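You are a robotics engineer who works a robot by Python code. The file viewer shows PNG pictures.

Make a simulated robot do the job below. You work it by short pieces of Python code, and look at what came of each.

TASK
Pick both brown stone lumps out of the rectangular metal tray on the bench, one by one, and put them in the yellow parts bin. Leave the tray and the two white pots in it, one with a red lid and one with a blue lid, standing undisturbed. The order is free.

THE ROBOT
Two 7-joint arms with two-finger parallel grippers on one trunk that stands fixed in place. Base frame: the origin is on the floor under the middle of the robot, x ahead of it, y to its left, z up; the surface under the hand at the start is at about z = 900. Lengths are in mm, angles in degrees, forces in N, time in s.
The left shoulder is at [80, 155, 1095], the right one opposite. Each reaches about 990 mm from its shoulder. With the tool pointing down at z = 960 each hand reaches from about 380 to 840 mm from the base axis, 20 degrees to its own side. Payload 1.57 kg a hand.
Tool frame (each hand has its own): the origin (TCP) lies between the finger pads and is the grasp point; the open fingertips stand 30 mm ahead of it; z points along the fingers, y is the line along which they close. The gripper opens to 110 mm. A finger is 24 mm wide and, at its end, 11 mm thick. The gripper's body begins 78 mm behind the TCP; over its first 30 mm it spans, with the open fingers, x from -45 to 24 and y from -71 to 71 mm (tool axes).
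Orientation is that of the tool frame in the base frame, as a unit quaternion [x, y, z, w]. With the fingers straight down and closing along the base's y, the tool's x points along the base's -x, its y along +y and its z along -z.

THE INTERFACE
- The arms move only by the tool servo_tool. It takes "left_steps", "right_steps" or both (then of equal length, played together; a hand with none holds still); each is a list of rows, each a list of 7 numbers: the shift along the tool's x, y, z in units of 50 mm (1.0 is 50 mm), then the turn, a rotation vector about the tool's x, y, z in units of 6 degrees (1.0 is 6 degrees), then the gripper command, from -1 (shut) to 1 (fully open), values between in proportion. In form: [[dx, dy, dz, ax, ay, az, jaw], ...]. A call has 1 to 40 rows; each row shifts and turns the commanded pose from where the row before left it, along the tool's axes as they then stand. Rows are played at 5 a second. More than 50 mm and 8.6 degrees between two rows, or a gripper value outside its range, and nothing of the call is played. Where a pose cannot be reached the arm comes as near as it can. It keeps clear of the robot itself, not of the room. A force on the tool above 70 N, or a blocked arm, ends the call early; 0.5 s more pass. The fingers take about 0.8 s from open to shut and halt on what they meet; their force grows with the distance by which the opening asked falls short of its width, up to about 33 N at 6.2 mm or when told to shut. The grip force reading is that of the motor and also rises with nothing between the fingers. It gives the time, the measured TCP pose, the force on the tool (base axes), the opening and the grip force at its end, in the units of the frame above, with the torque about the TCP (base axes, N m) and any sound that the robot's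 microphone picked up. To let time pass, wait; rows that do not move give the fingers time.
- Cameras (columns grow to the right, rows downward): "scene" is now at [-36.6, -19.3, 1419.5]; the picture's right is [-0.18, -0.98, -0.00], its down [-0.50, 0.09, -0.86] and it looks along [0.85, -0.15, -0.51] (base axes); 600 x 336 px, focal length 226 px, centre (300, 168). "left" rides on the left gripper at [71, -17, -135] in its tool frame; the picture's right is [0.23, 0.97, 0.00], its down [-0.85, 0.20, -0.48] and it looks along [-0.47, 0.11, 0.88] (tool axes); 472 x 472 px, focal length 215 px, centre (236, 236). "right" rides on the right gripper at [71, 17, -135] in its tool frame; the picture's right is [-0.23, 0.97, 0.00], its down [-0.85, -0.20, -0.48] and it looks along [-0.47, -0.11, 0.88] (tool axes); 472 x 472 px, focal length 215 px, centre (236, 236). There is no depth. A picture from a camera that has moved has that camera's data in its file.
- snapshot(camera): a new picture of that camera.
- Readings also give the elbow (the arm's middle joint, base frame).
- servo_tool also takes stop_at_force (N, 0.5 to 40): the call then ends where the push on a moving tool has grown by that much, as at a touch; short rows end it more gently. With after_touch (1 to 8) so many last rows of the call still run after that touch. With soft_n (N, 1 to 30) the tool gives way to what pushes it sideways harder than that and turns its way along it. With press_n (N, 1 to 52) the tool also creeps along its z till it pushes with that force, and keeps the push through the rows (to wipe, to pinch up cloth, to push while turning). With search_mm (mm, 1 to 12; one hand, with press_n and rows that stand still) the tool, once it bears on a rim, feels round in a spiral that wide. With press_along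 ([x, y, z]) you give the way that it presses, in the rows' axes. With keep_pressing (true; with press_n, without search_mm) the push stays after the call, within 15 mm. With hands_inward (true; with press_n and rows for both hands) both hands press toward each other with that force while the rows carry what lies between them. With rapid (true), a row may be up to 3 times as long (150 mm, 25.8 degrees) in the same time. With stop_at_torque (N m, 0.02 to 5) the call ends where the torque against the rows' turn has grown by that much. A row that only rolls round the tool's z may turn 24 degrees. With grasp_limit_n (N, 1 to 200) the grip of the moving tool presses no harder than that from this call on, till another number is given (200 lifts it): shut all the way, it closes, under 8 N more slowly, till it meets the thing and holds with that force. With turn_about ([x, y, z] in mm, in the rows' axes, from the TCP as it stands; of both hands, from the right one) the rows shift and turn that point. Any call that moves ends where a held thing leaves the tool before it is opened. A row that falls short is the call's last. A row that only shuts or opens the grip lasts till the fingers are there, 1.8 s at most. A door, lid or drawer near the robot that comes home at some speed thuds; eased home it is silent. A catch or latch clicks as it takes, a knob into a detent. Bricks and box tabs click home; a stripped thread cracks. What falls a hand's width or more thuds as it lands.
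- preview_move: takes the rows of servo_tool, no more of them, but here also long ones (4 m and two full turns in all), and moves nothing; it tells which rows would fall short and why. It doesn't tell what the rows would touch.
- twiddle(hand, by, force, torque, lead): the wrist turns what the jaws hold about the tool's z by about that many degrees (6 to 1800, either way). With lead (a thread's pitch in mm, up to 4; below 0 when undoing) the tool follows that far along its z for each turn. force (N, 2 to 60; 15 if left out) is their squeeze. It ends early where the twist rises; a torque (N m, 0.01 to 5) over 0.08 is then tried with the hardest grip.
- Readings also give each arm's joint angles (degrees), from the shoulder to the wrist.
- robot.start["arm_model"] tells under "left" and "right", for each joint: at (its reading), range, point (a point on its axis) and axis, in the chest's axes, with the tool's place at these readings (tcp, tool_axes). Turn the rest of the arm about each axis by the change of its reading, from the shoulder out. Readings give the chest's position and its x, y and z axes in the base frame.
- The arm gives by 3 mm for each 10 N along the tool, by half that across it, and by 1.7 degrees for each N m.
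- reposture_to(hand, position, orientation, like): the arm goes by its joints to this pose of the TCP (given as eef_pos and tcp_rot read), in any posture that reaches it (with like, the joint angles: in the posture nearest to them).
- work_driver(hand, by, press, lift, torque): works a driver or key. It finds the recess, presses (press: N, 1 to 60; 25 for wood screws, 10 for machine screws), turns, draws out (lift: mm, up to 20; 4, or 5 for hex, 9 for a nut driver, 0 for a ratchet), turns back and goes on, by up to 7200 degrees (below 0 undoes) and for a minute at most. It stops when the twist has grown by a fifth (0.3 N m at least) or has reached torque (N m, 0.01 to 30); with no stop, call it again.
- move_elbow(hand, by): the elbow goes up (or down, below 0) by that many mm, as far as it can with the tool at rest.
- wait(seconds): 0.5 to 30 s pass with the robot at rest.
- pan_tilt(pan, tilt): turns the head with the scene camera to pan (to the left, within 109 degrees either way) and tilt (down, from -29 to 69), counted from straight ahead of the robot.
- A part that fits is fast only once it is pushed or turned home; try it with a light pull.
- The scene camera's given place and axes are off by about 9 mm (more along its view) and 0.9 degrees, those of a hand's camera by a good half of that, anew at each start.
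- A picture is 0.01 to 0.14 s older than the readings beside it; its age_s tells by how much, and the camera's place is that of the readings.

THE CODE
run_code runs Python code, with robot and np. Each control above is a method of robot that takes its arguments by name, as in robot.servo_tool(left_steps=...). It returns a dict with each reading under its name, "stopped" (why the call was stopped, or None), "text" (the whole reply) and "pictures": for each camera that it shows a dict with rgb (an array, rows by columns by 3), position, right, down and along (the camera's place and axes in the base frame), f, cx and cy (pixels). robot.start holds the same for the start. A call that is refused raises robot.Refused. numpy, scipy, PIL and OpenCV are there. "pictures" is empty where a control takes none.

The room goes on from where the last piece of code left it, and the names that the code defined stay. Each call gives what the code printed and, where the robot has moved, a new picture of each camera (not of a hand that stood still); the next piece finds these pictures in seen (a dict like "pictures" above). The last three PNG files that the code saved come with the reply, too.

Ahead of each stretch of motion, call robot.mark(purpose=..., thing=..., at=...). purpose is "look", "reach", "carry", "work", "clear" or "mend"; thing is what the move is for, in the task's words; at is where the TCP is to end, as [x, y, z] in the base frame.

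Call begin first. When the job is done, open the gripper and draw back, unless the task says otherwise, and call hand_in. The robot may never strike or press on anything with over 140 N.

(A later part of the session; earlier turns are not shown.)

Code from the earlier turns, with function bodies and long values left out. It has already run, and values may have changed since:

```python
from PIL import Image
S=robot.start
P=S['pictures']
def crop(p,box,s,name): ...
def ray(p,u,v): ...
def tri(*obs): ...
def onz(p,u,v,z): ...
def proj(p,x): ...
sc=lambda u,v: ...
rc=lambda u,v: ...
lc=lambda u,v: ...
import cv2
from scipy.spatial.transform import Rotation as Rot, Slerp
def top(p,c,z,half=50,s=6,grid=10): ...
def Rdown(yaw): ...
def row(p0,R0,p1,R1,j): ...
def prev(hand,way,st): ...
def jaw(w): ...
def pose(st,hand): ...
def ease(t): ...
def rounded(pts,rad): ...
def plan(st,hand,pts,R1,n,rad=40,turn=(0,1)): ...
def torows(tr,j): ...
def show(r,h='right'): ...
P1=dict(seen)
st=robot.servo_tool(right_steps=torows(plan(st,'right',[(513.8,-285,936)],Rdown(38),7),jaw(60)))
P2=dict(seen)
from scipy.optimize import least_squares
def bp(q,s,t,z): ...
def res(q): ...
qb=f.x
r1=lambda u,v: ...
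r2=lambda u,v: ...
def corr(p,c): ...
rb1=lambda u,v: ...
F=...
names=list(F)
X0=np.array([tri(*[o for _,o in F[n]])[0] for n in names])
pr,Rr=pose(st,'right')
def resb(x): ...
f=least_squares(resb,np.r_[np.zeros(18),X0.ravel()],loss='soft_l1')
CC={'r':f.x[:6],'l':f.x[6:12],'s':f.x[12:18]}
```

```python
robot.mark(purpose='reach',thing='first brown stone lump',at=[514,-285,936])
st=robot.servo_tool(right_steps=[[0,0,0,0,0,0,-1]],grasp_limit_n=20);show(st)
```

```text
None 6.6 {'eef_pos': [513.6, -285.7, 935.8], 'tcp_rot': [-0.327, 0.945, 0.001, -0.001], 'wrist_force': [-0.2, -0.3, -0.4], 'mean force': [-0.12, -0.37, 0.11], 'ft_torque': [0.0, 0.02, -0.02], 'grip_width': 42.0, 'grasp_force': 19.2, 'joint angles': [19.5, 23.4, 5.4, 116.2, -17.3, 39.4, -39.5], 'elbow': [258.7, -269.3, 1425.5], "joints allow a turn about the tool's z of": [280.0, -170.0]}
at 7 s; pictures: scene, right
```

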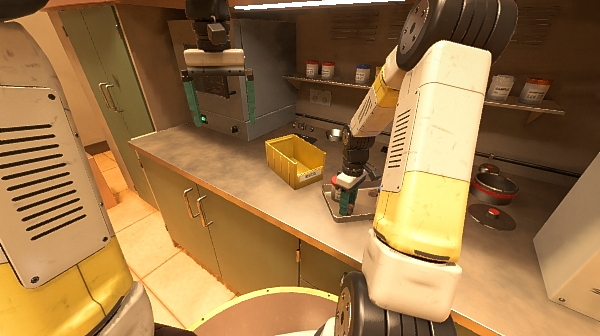

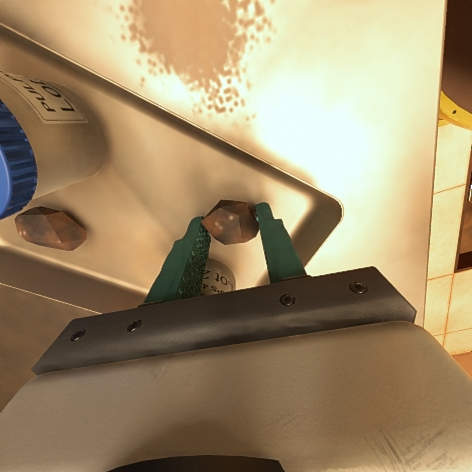

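```python
qb[0]-=2
H=bp(qb,90,-10,1035)
tr=plan(st,'right',[(512,-287,1072),bp(qb,10,-10,1066),H],Rdown(115),22,rad=[50,50],turn=(0.28,1.0))
for p,R in tr: print(p.round(),round((R*Rdown(0).inv()).as_euler('zyx',degrees=True)[0]))
rows=torows(tr,-1)
pv=robot.preview_move(right_steps=rows);print(pv['text'])
if 'every row' in pv['text']:
    robot.mark(purpose='carry',thing='first brown stone lump to the yellow parts bin',at=[float(v) for v in bp(qb,115,-10,938).round()])
    st=robot.servo_tool(right_steps=rows);show(st)
```

```text
[ 514. -286.  936.] 38
[ 514. -286.  938.] 38
[ 514. -286.  944.] 38
[ 513. -286.  955.] 38
[ 513. -286.  969.] 38
[ 513. -286.  987.] 38
[ 513. -286. 1008.] 38
[ 513. -286. 1032.] 39
[ 521. -283. 1056.] 41
[ 542. -273. 1069.] 44
[ 569. -261. 1070.] 49
[ 596. -249. 1069.] 55
[ 623. -237. 1069.] 61
[ 649. -225. 1068.] 68
[ 675. -213. 1067.] 76
[ 698. -202. 1064.] 84
[ 719. -193. 1059.] 91
[ 738. -184. 1053.] 98
[ 753. -177. 1047.] 104
[ 765. -171. 1042.] 108
[ 774. -167. 1038.] 112
[ 779. -165. 1036.] 114
[ 781. -164. 1035.] 115
max step 29.7 max turn 7.6
every row is in reach
None 12.1 {'eef_pos': [781.5, -164.8, 1034.2], 'tcp_rot': [0.845, -0.535, 0.001, 0.001], 'wrist_force': [-0.2, 0.8, -0.4], 'ft_torque': [0.02, 0.0, -0.01], 'grip_width': 42.0, 'grasp_force': 19.3, 'joint angles': [5.5, 56.9, 21.7, 41.3, -27.4, 85.3, -105.7], 'elbow': [427.9, -205.3, 1276.1], "joints allow a turn about the tool's z of": [290.0, -70.0]}
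at 12 s; pictures: scene, right
```

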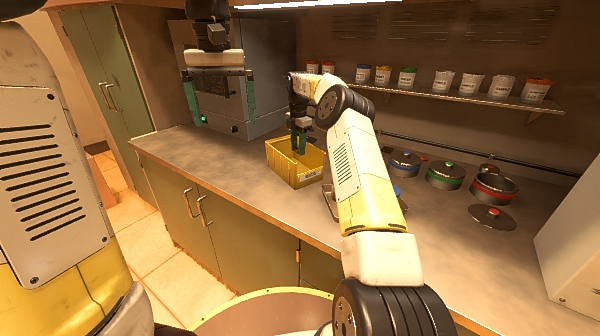

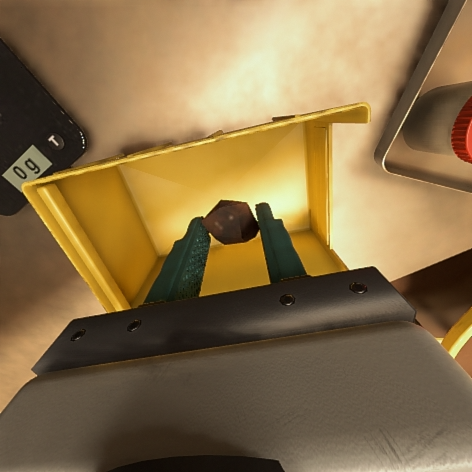

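```python
P3=dict(seen);q=corr(P3['right'],CC['r'])
im=cv2.resize(np.ascontiguousarray(P3['right']['rgb'].astype(np.uint8)),None,fx=3,fy=3,interpolation=cv2.INTER_CUBIC)
W,L=qb[3:5]
for z,col in((1021,(255,0,0)),(903,(0,0,255))):
    pts=np.array([proj(q,bp(qb,s,t,z))*3 for s,t in((0,W/2),(0,-W/2),(L,-W/2),(L,W/2))]).astype(np.int32)
    cv2.polylines(im,[pts],True,col,1)
Image.fromarray(im[240:1020,:1200]).save('a.png')
def inbin(X):
    a=np.radians(qb[2]);d=np.array(X[:2])-qb[:2];return np.array([d@[np.cos(a),np.sin(a)],d@[-np.sin(a),np.cos(a)],X[2]]).round(1)
qs=corr(P['scene'],CC['s'])
for a,b in(((369,103),sc(456,258)),((21,185),sc(260,143))):
    X,e=tri((q,*a),(qs,*b[1:]));print(inbin(X),e)
for uv in((158,257),(311,230)): print(inbin(onz(q,*uv,904)))
```

```text
[  -8.2  -72.  1024.9] [1.4, 1.4]
[ 218.8  -75.1 1028.5] [0.7, 0.7]
[222.4  66.9 904. ]
[ -1.3  73.5 904. ]
at 12 s; pictures: a.png
```

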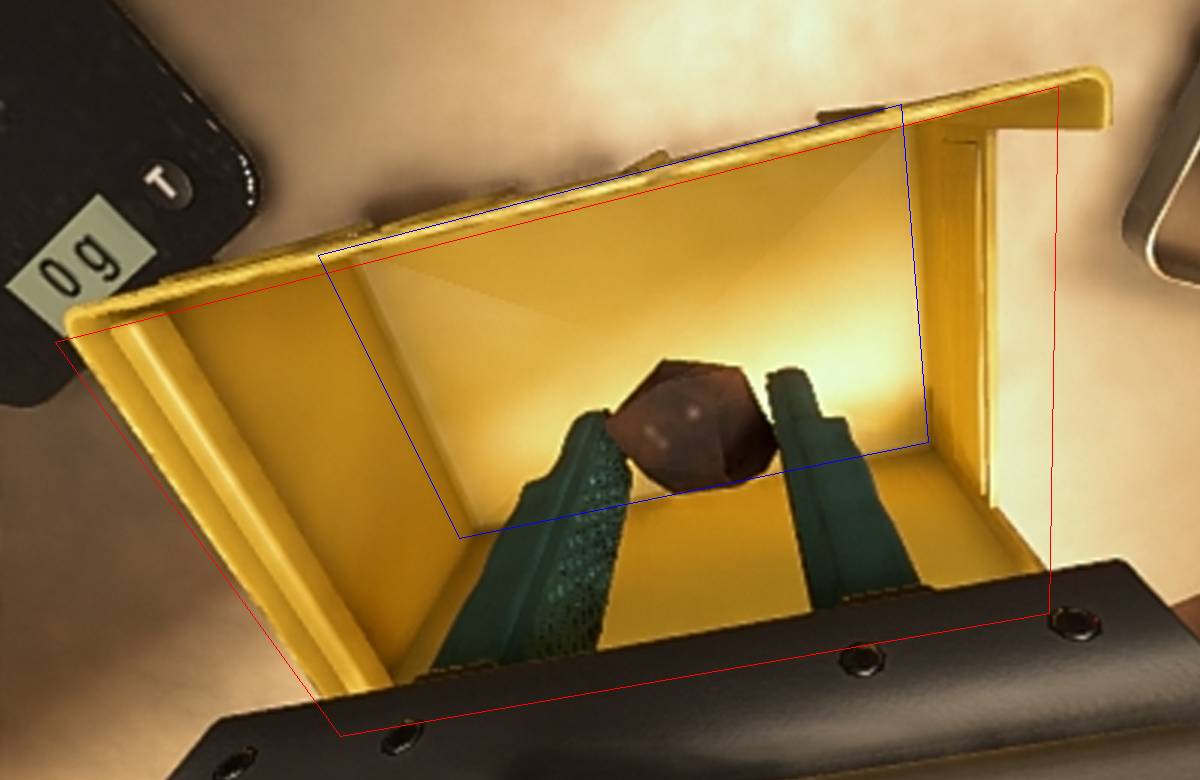

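```python
G=bp(qb,115,-10,947)
rows=torows(plan(st,'right',[bp(qb,115,-10,985),G],Rdown(115),7,rad=30),-1)
pv=robot.preview_move(right_steps=rows);print(pv['text'])
if 'every row' in pv['text']:
    robot.mark(purpose='carry',thing='first brown stone lump to the yellow parts bin',at=[float(v) for v in bp(qb,115,-10,938).round()])
    st=robot.servo_tool(right_steps=rows);show(st)
    if st['stopped'] is None and np.linalg.norm(st['right_wrist_force'])<3:
        st=robot.servo_tool(right_steps=[[0,0,0.06,0,0,0,-1]]*4,stop_at_force=2.5);show(st)
```

```text
max step 20.5 max turn 0.1
every row is in reach
None 14.0 {'eef_pos': [802.2, -153.8, 948.4], 'tcp_rot': [0.845, -0.535, 0.001, 0.001], 'wrist_force': [-0.2, 0.8, -0.3], 'ft_torque': [0.02, -0.01, -0.02], 'grip_width': 42.0, 'grasp_force': 19.5, 'joint angles': [4.8, 65.1, 20.3, 38.6, -28.3, 79.5, -105.3], 'elbow': [449.5, -194.2, 1222.9], "joints allow a turn about the tool's z of": [290.0, -70.0]}
None 15.1 {'eef_pos': [801.9, -151.8, 935.9], 'tcp_rot': [0.842, -0.539, 0.0, 0.001], 'wrist_force': [-0.1, 0.2, -0.1], 'ft_torque': [0.01, 0.02, -0.03], 'grip_width': 42.0, 'grasp_force': 19.5, 'joint angles': [4.9, 65.7, 20.1, 39.3, -28.3, 78.3, -104.6], 'elbow': [452.0, -195.4, 1219.2], "joints allow a turn about the tool's z of": [290.0, -70.0]}
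at 15 s; pictures: scene, right
```

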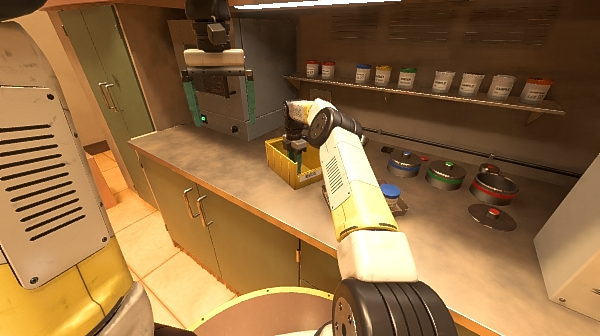

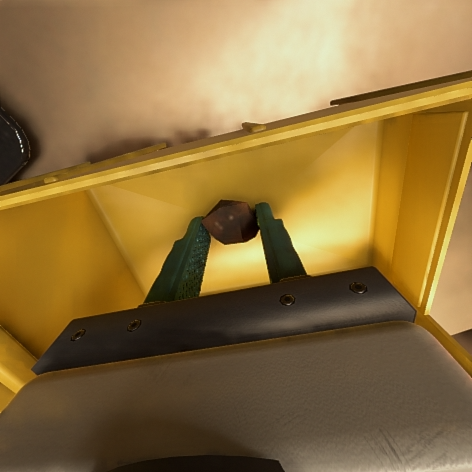

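```python
P4=dict(seen);q4=corr(P4['right'],CC['r'])
for z in (890,895,900,905,910):
    a=[inbin(onz(q,*uv,z))[0] for uv in((120,168),(158,257),(305,122),(311,230))]
    b=[inbin(onz(q4,*uv,z))[0] for uv in((88,190),(138,300),(382,120),(372,265))]
    print(z,a,b)
crop(P4['right'],(170,160,320,310),6,'a.png')
B1=(580,-418)
ims=[top(corr(p,CC[k]),B1,915,s=5) for p,k in((P['right'],'r'),(P['left'],'l'),(P1['right'],'r'),(P2['right'],'r'))]
Image.fromarray(np.vstack([np.hstack(ims[:2]),np.hstack(ims[2:])])).save('b.png')
ims=[top(corr(p,CC[k]),(503,-422),982,s=4) for p,k in((P['right'],'r'),(P['left'],'l'),(P1['right'],'r'))]
Image.fromarray(np.hstack(ims)).save('c.png')
```

```text
890 [np.float64(224.5), np.float64(230.3), np.float64(-7.8), np.float64(-5.1)] [np.float64(230.2), np.float64(244.5), np.float64(-10.9), np.float64(-10.6)]
895 [np.float64(221.8), np.float64(227.5), np.float64(-6.4), np.float64(-3.8)] [np.float64(226.5), np.float64(240.5), np.float64(-8.0), np.float64(-7.7)]
900 [np.float64(219.0), np.float64(224.7), np.float64(-5.0), np.float64(-2.4)] [np.float64(222.8), np.float64(236.4), np.float64(-5.0), np.float64(-4.6)]
905 [np.float64(216.3), np.float64(221.8), np.float64(-3.6), np.float64(-1.0)] [np.float64(219.1), np.float64(232.3), np.float64(-2.1), np.float64(-1.8)]
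910 [np.float64(213.6), np.float64(219.0), np.float64(-2.2), np.float64(0.3)] [np.float64(215.4), np.float64(228.2), np.float64(0.9), np.float64(1.2)]
at 15 s; pictures: a.png, b.png, c.png
```

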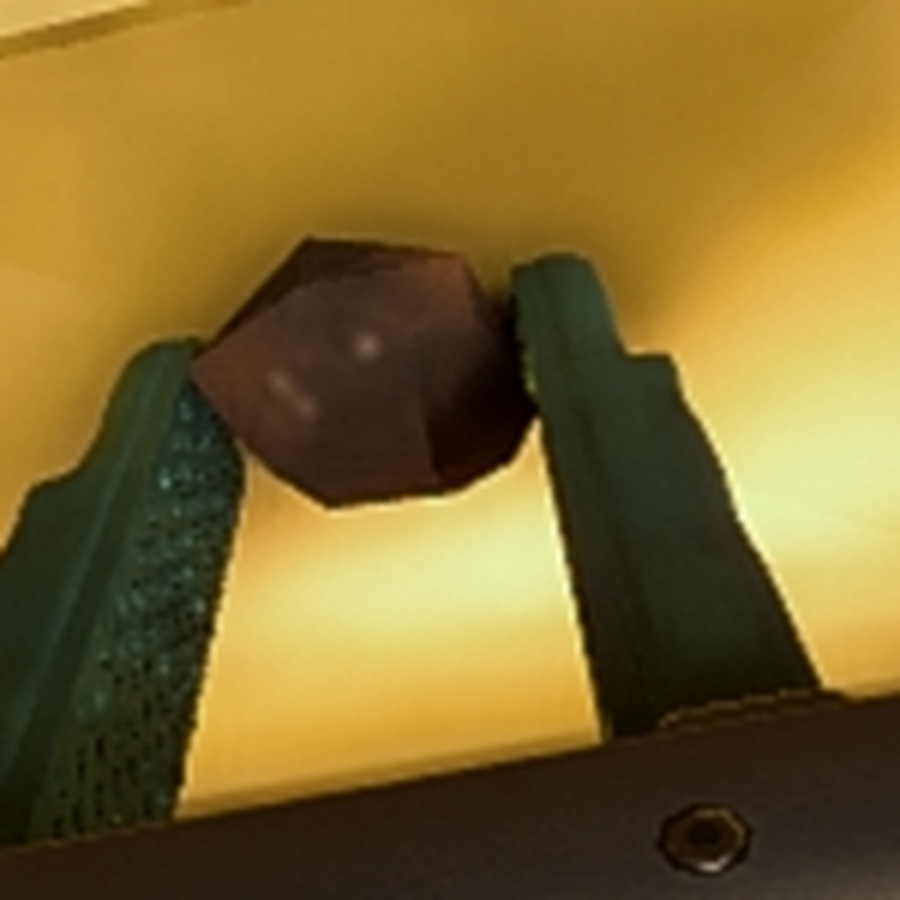

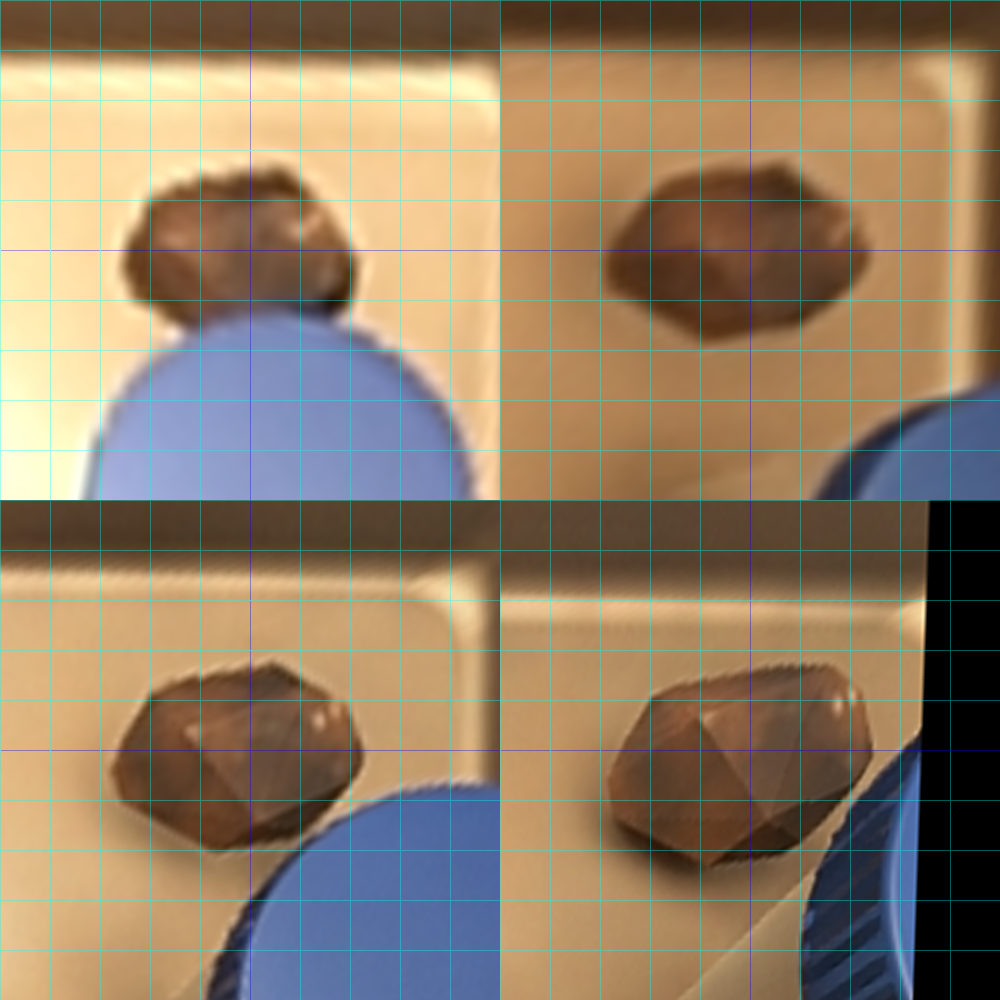

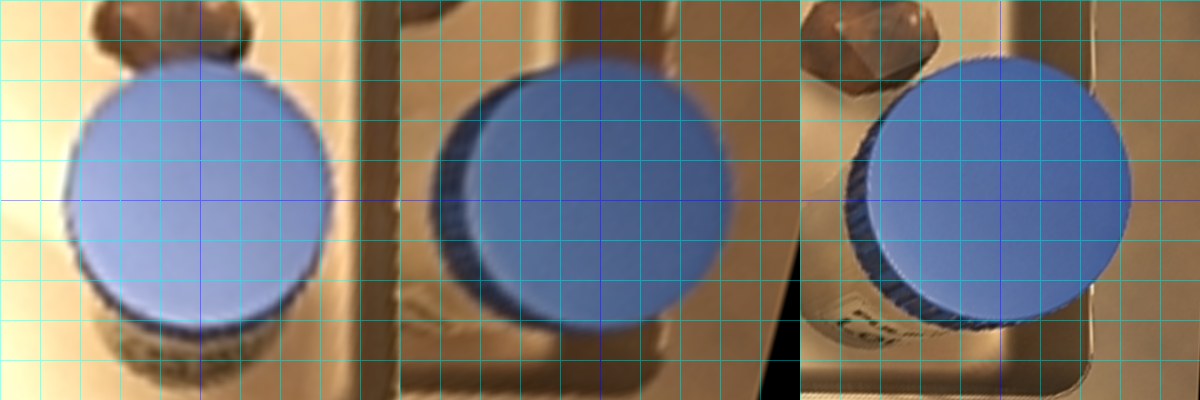

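```python
p0,_=pose(st,'right')
tr=plan(st,'right',[p0+[0,0,55],bp(qb,70,-8,1088),(579,-414,1095),(578.2,-415,1030)],Rdown(42),24,rad=[25,45,55],turn=(0.33,0.95))
for p,R in tr: print(p.round(),inbin(p),round((R*Rdown(0).inv()).as_euler('zyx',degrees=True)[0]))
rows=torows(tr,jaw(57))
pv=robot.preview_move(right_steps=rows);print(pv['text'])
if 'every row' in pv['text']:
    robot.mark(purpose='clear',thing='first brown stone lump in the yellow parts bin',at=[float(v) for v in p0.round()])
    st=robot.servo_tool(right_steps=[[0,0,0,0,0,0,jaw(57)]]);show(st)
    robot.mark(purpose='reach',thing='second brown stone lump',at=[578,-415,936])
    st=robot.servo_tool(right_steps=rows);show(st)
```

```text
[ 802. -152.  936.] [114.2  -8.  935.9] 115
[ 802. -152.  938.] [114.2  -8.  938. ] 115
[ 802. -152.  944.] [114.2  -8.  944.4] 115
[ 802. -152.  955.] [114.2  -8.  954.9] 115
[ 802. -152.  969.] [114.2  -8.  969.4] 115
[ 800. -153.  987.] [112.2  -8.  987.4] 115
[ 795. -155. 1008.] [ 106.2   -8.  1008.1] 115
[ 786. -159. 1031.] [  96.2   -8.  1030.5] 115
[ 775. -165. 1055.] [  84.5   -8.2 1055. ] 115
[ 760. -177. 1077.] [  66.   -12.8 1077. ] 114
[ 741. -198. 1088.] [  39.9  -24.1 1088.1] 111
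[ 722. -224. 1090.] [  11.5  -39.  1089.5] 107
[ 703. -250. 1090.] [ -17.3  -54.2 1090.3] 102
[ 683. -276. 1091.] [ -46.1  -69.5 1091. ] 96
[ 664. -301. 1092.] [ -74.5  -84.5 1091.8] 89
[ 645. -326. 1092.] [-101.8  -98.9 1092.5] 81
[ 628. -349. 1093.] [-127.7 -112.7 1093.1] 73
[ 611. -371. 1094.] [-151.7 -125.4 1093.7] 66
[ 597. -391. 1090.] [-173.1 -136.7 1090.3] 59
[ 586. -405. 1079.] [-188.9 -145.1 1078.7] 53
[ 581. -412. 1063.] [-196.8 -149.2 1063.1] 48
[ 579. -414. 1049.] [-199.5 -150.6 1049. ] 45
[ 578. -415. 1039.] [-200.1 -150.9 1038.5] 43
[ 578. -415. 1032.] [-200.2 -151.  1032.1] 42
[ 578. -415. 1030.] [-200.2 -151.  1030. ] 42
max step 32.6 max turn 7.7
every row is in reach
None 15.9 {'eef_pos': [804.1, -152.3, 935.4], 'tcp_rot': [0.842, -0.539, 0.0, 0.001], 'wrist_force': [-0.2, -0.9, -0.3], 'mean force': [-0.36, -0.21, -0.1], 'ft_torque': [-0.02, 0.0, 0.04], 'grip_width': 57.3, 'grasp_force': 0.1, 'joint angles': [4.8, 66.0, 20.1, 38.7, -28.2, 78.6, -104.7], 'elbow': [452.4, -192.7, 1216.5], "joints allow a turn about the tool's z of": [290.0, -70.0]}
None 21.7 {'eef_pos': [579.0, -415.8, 1028.8], 'tcp_rot': [-0.359, 0.934, 0.003, 0.001], 'wrist_force': [0.3, -0.4, 0.1], 'ft_torque': [-0.01, -0.02, 0.03], 'grip_width': 57.3, 'grasp_force': 0.0, 'joint angles': [31.0, 27.5, 8.6, 87.6, -13.6, 62.1, -59.4], 'elbow': [267.6, -313.3, 1403.8], "joints allow a turn about the tool's z of": [280.0, -140.0]}
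at 22 s; pictures: scene, right
```

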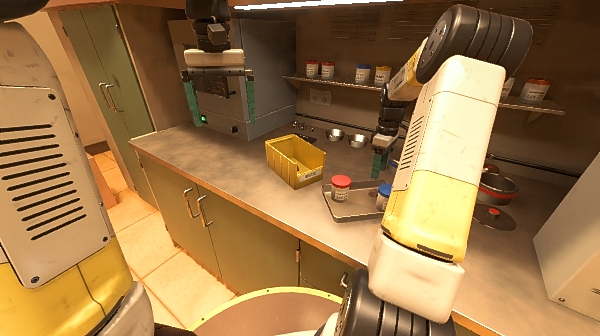

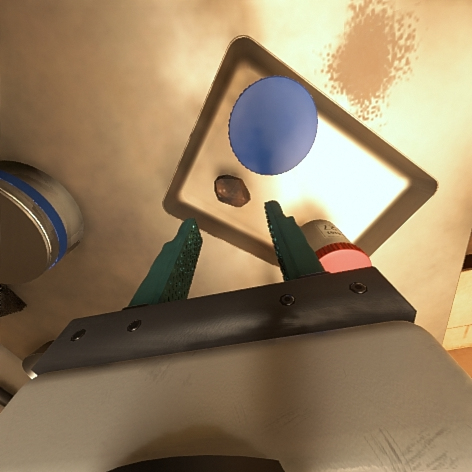

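```python
P5=dict(seen);q5=corr(P5['right'],CC['r'])
T=np.array([578.2,-415,936]);ims=[]
for z in (914,982):
    im=top(q5,(560,-415),z,half=80,s=4)
    for sg in(-1,1):
        th=11 if z<950 else 20
        pts=[T+Rdown(42).apply([a,sg*b,0]) for a,b in((-12,28.5),(12,28.5),(12,28.5+th),(-12,28.5+th))]
        cv2.polylines(im,[np.array([[(-415+80-p[1])*4,(560+80-p[0])*4] for p in pts]).astype(np.int32)],True,(255,0,0),2)
    ims.append(im)
Image.fromarray(np.hstack(ims)).save('a.png')
```

```text
at 22 s; pictures: a.png
```

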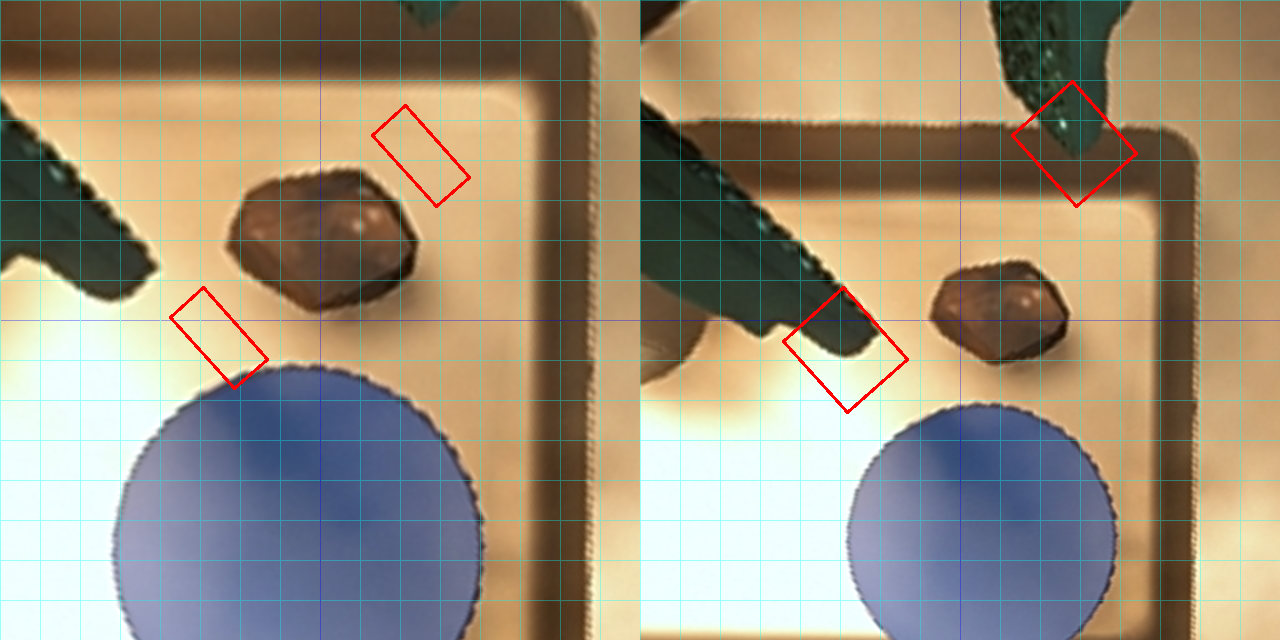

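```python
robot.mark(purpose='reach',thing='second brown stone lump',at=[579,-415,936])
st=robot.servo_tool(right_steps=torows(plan(st,'right',[(579.2,-415.3,935.5)],Rdown(42),7),jaw(57)));show(st)
if st['stopped'] is None and np.linalg.norm(st['right_wrist_force'])<3 and np.linalg.norm(pose(st,'right')[0]-[579.2,-415.3,935.5])<3:
    st=robot.servo_tool(right_steps=[[0,0,0,0,0,0,-1]],grasp_limit_n=20);show(st)
```

```text
max step 20.8 max turn 0.1
None 23.4 {'eef_pos': [578.5, -415.6, 936.3], 'tcp_rot': [-0.358, 0.934, -0.001, 0.002], 'wrist_force': [-0.1, -0.3, 0.2], 'ft_torque': [0.04, 0.02, 0.0], 'grip_width': 57.3, 'grasp_force': 0.0, 'joint angles': [31.0, 33.9, 6.9, 93.3, -16.0, 49.7, -57.4], 'elbow': [297.7, -325.9, 1377.2], "joints allow a turn about the tool's z of": [290.0, -140.0]}
None 25.0 {'eef_pos': [578.4, -415.5, 936.1], 'tcp_rot': [-0.358, 0.934, 0.001, -0.001], 'wrist_force': [-0.6, -0.2, 0.2], 'mean force': [-0.2, -0.19, 0.03], 'ft_torque': [0.05, -0.05, 0.0], 'grip_width': 36.2, 'grasp_force': 17.7, 'joint angles': [31.0, 34.0, 7.0, 93.0, -15.8, 50.1, -57.6], 'elbow': [296.5, -328.7, 1374.2], "joints allow a turn about the tool's z of": [290.0, -140.0]}
at 25 s; pictures: scene, right
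```

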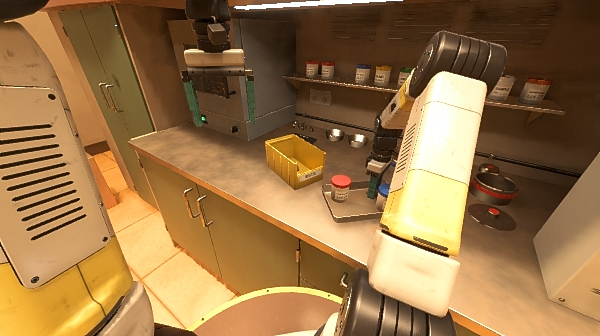

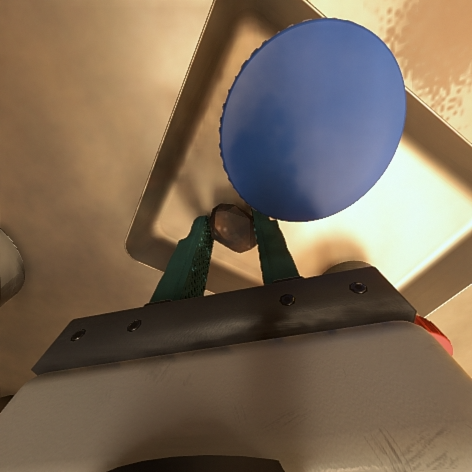

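```python
tr=plan(st,'right',[(580,-414.5,1085),bp(qb,48,-14,1088),bp(qb,52,-14,1025)],Rdown(115),22,rad=[55,45],turn=(0.27,0.98))
for p,R in tr: print(p.round(),inbin(p),round((R*Rdown(0).inv()).as_euler('zyx',degrees=True)[0]))
rows=torows(tr,-1)
pv=robot.preview_move(right_steps=rows);print(pv['text'])
if 'every row' in pv['text']:
    robot.mark(purpose='carry',thing='second brown stone lump to the yellow parts bin',at=[float(v) for v in bp(qb,52,-14,936).round()])
    st=robot.servo_tool(right_steps=rows);show(st)
```

```text
[ 578. -416.  936.] [-200.2 -151.5  936.1] 42
[ 578. -415.  938.] [-200.2 -151.5  938.4] 42
[ 578. -415.  945.] [-200.1 -151.5  945.4] 42
[ 579. -415.  957.] [-200.  -151.5  956.8] 42
[ 579. -415.  972.] [-199.8 -151.5  972.4] 42
[ 579. -415.  992.] [-199.5 -151.5  992. ] 42
[ 579. -415. 1015.] [-199.3 -151.4 1015.1] 42
[ 580. -414. 1041.] [-198.3 -151.  1041.2] 43
[ 586. -406. 1068.] [-189.4 -146.2 1067.6] 45
[ 601. -385. 1083.] [-167.  -133.8 1083.3] 49
[ 619. -360. 1086.] [-139.3 -118.4 1085.7] 53
[ 638. -333. 1086.] [-110.9 -102.5 1086.1] 59
[ 657. -307. 1086.] [ -82.4  -86.7 1086.4] 66
[ 676. -281. 1087.] [ -54.5  -71.1 1086.8] 73
[ 694. -256. 1087.] [ -27.8  -56.3 1087.1] 80
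[ 711. -233. 1087.] [  -2.8  -42.3 1087.4] 88
[ 726. -211. 1087.] [  20.   -29.6 1086.5] 94
[ 738. -195. 1077.] [  38.3  -19.8 1077.2] 101
[ 745. -187. 1061.] [  47.7  -15.1 1060.9] 106
[ 747. -184. 1046.] [  50.6  -14.  1045.6] 110
[ 748. -184. 1034.] [  51.4  -14.  1034.3] 113
[ 748. -184. 1027.] [  51.9  -14.  1027.3] 115
[ 748. -184. 1025.] [  52.  -14. 1025.] 115
max step 32.6 max turn 7.3
every row is in reach
None 29.7 {'eef_pos': [748.2, -183.0, 1025.1], 'tcp_rot': [0.843, -0.538, 0.003, -0.001], 'wrist_force': [-0.5, 0.2, -0.5], 'ft_torque': [0.03, -0.02, -0.02], 'grip_width': 36.2, 'grasp_force': 17.8, 'joint angles': [10.4, 49.6, 22.9, 57.5, -27.3, 77.2, -103.3], 'elbow': [397.7, -236.9, 1311.4], "joints allow a turn about the tool's z of": [300.0, -80.0]}
at 30 s; pictures: scene, right
```

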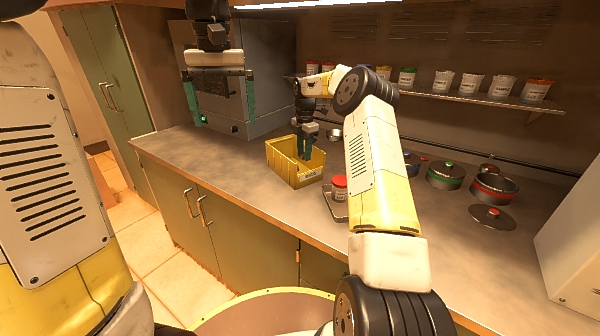

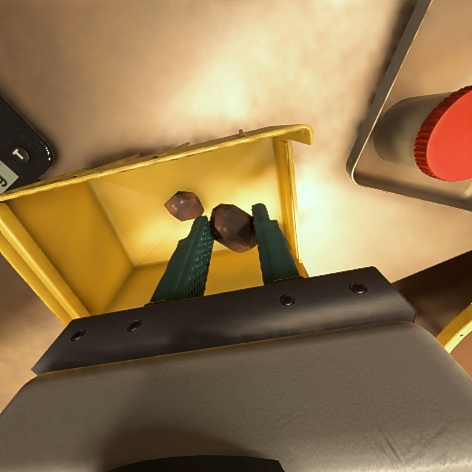

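```python
P6=dict(seen);q6=corr(P6['right'],CC['r'])
print('tcp',inbin(pose(st,'right')[0]))
for uv in((204,208),(164,205),(184,206)): print('lump',inbin(onz(q6,*uv,913)))
for uv in((287,142),(295,250),(291,142),(300,255)): print('lip',inbin(onz(q6,*uv,964)))
for uv in((312,144),(312,127)): print('post',inbin(onz(q6,*uv,1026)))
crop(P6['right'],(140,110,330,290),5,'a.png')
```

```text
tcp [  52.3  -13.4 1025.1]
lump [ 9.28e+01 -7.00e-01  9.13e+02]
lump [138.6 -15.6 913. ]
lump [115.6  -8.8 913. ]
lip [ -4.5 -57.2 964. ]
lip [5.00e-01 5.05e+01 9.64e+02]
lip [ -7.7 -56.3 964. ]
lip [ -4.1  58.  964. ]
post [  -6.4  -60.5 1026. ]
post [  -7.   -69.3 1026. ]
at 30 s; pictures: a.png
```

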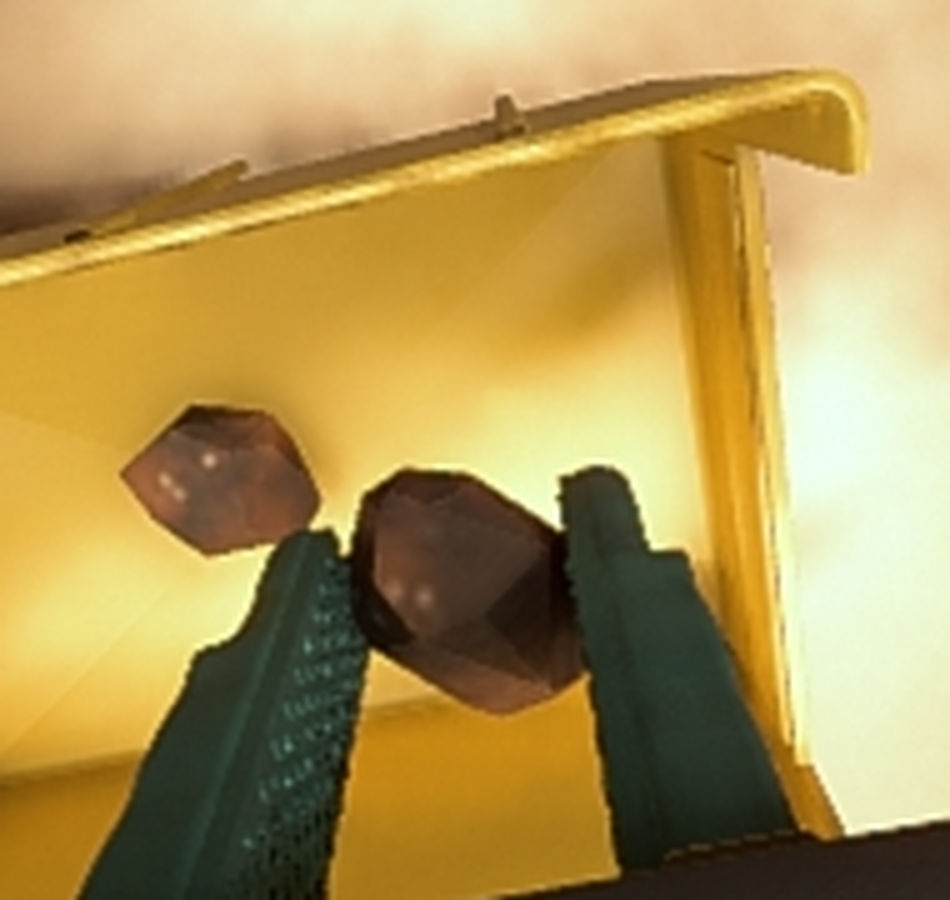

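```python
G=bp(qb,50,-14,936)
robot.mark(purpose='carry',thing='second brown stone lump to the yellow parts bin',at=[float(v) for v in G.round()])
st=robot.servo_tool(right_steps=torows(plan(st,'right',[G],Rdown(115),8),-1));show(st);print(inbin(pose(st,'right')[0]))
```

```text
max step 17.1 max turn 0.1
None 31.6 {'eef_pos': [746.6, -184.8, 936.1], 'tcp_rot': [0.843, -0.538, 0.002, 0.0], 'wrist_force': [0.5, -0.3, 0.6], 'ft_torque': [0.03, 0.02, -0.02], 'grip_width': 36.2, 'grasp_force': 18.2, 'joint angles': [11.9, 53.7, 21.3, 64.4, -28.8, 66.5, -101.5], 'elbow': [414.7, -242.5, 1287.1], "joints allow a turn about the tool's z of": [310.0, -80.0]}
[ 50.1 -14.3 936.1]
at 32 s; pictures: scene, right
```

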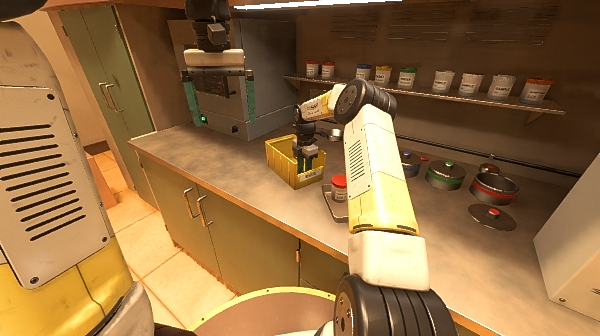

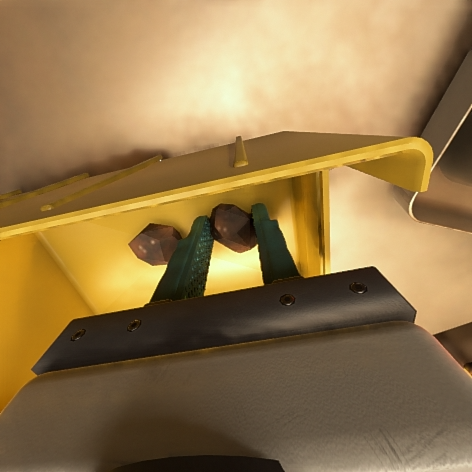

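```python
p0,R0=pose(st,'right');E=bp(qb,-15,-14,1170)
tr=plan(st,'right',[p0+[0,0,135],E],R0,11,rad=50)
js=[jaw(np.interp(p[2],[1055,1160],[48,110])) for p,_ in tr[1:]]
rows=torows(tr,js)
pv=robot.preview_move(right_steps=rows);print(pv['text'])
if 'every row' in pv['text']:
    robot.mark(purpose='clear',thing='second brown stone lump in the yellow parts bin',at=[float(v) for v in E.round()])
    st=robot.servo_tool(right_steps=[[0,0,0,0,0,0,jaw(48)]]);show(st)
    st=robot.servo_tool(right_steps=rows);show(st)
```

```text
max step 35.6 max turn 0.0
every row is in reach
None 32.3 {'eef_pos': [746.9, -184.7, 936.0], 'tcp_rot': [0.844, -0.536, 0.0, 0.001], 'wrist_force': [0.3, -0.1, -0.4], 'mean force': [0.15, 0.02, 0.2], 'ft_torque': [0.02, 0.0, -0.01], 'grip_width': 48.6, 'grasp_force': 0.0, 'joint angles': [11.9, 53.8, 21.3, 64.1, -28.8, 66.8, -101.9], 'elbow': [412.0, -240.9, 1287.2], "joints allow a turn about the tool's z of": [310.0, -80.0]}
None 35.6 {'eef_pos': [688.1, -213.5, 1169.3], 'tcp_rot': [0.844, -0.536, 0.0, 0.002], 'wrist_force': [-0.3, 0.0, -0.1], 'ft_torque': [-0.01, -0.01, 0.0], 'grip_width': 110.1, 'grasp_force': 0.1, 'joint angles': [13.8, 36.4, 26.5, 57.8, -24.7, 90.0, -106.8], 'elbow': [336.3, -249.8, 1375.7], "joints allow a turn about the tool's z of": [300.0, -70.0]}
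at 36 s; pictures: scene, right
```

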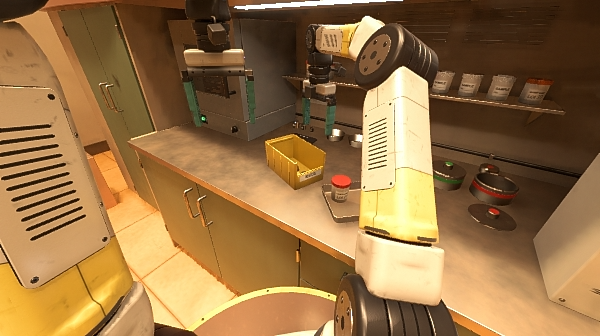

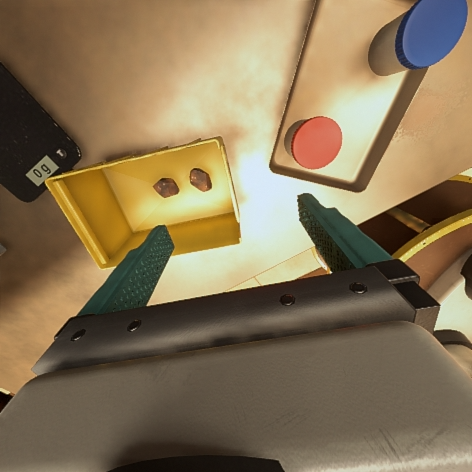

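```python
q7=corr(seen['right'],CC['r']);ql=corr(P['left'],CC['l'])
print('red now',onz(q7,317,142,984),'start',onz(ql,*lc(596,576)[1:],984))
print('blue now',onz(q7,434,34,982),'start (505.5,-422)')
print('tray corner now',onz(q7,362,191,933),'start (462.5,-225.2)')
```

```text
red now [ 584.8 -283.7  984. ] start [ 584.1 -281.4  984. ]
blue now [ 496.7 -418.1  982. ] start (505.5,-422)
tray corner now [ 458.1 -225.6  933. ] start (462.5,-225.2)
at 36 s; pictures: none, as the robot has not moved
```

Request:
hand_in()

```text
Handed in.
```

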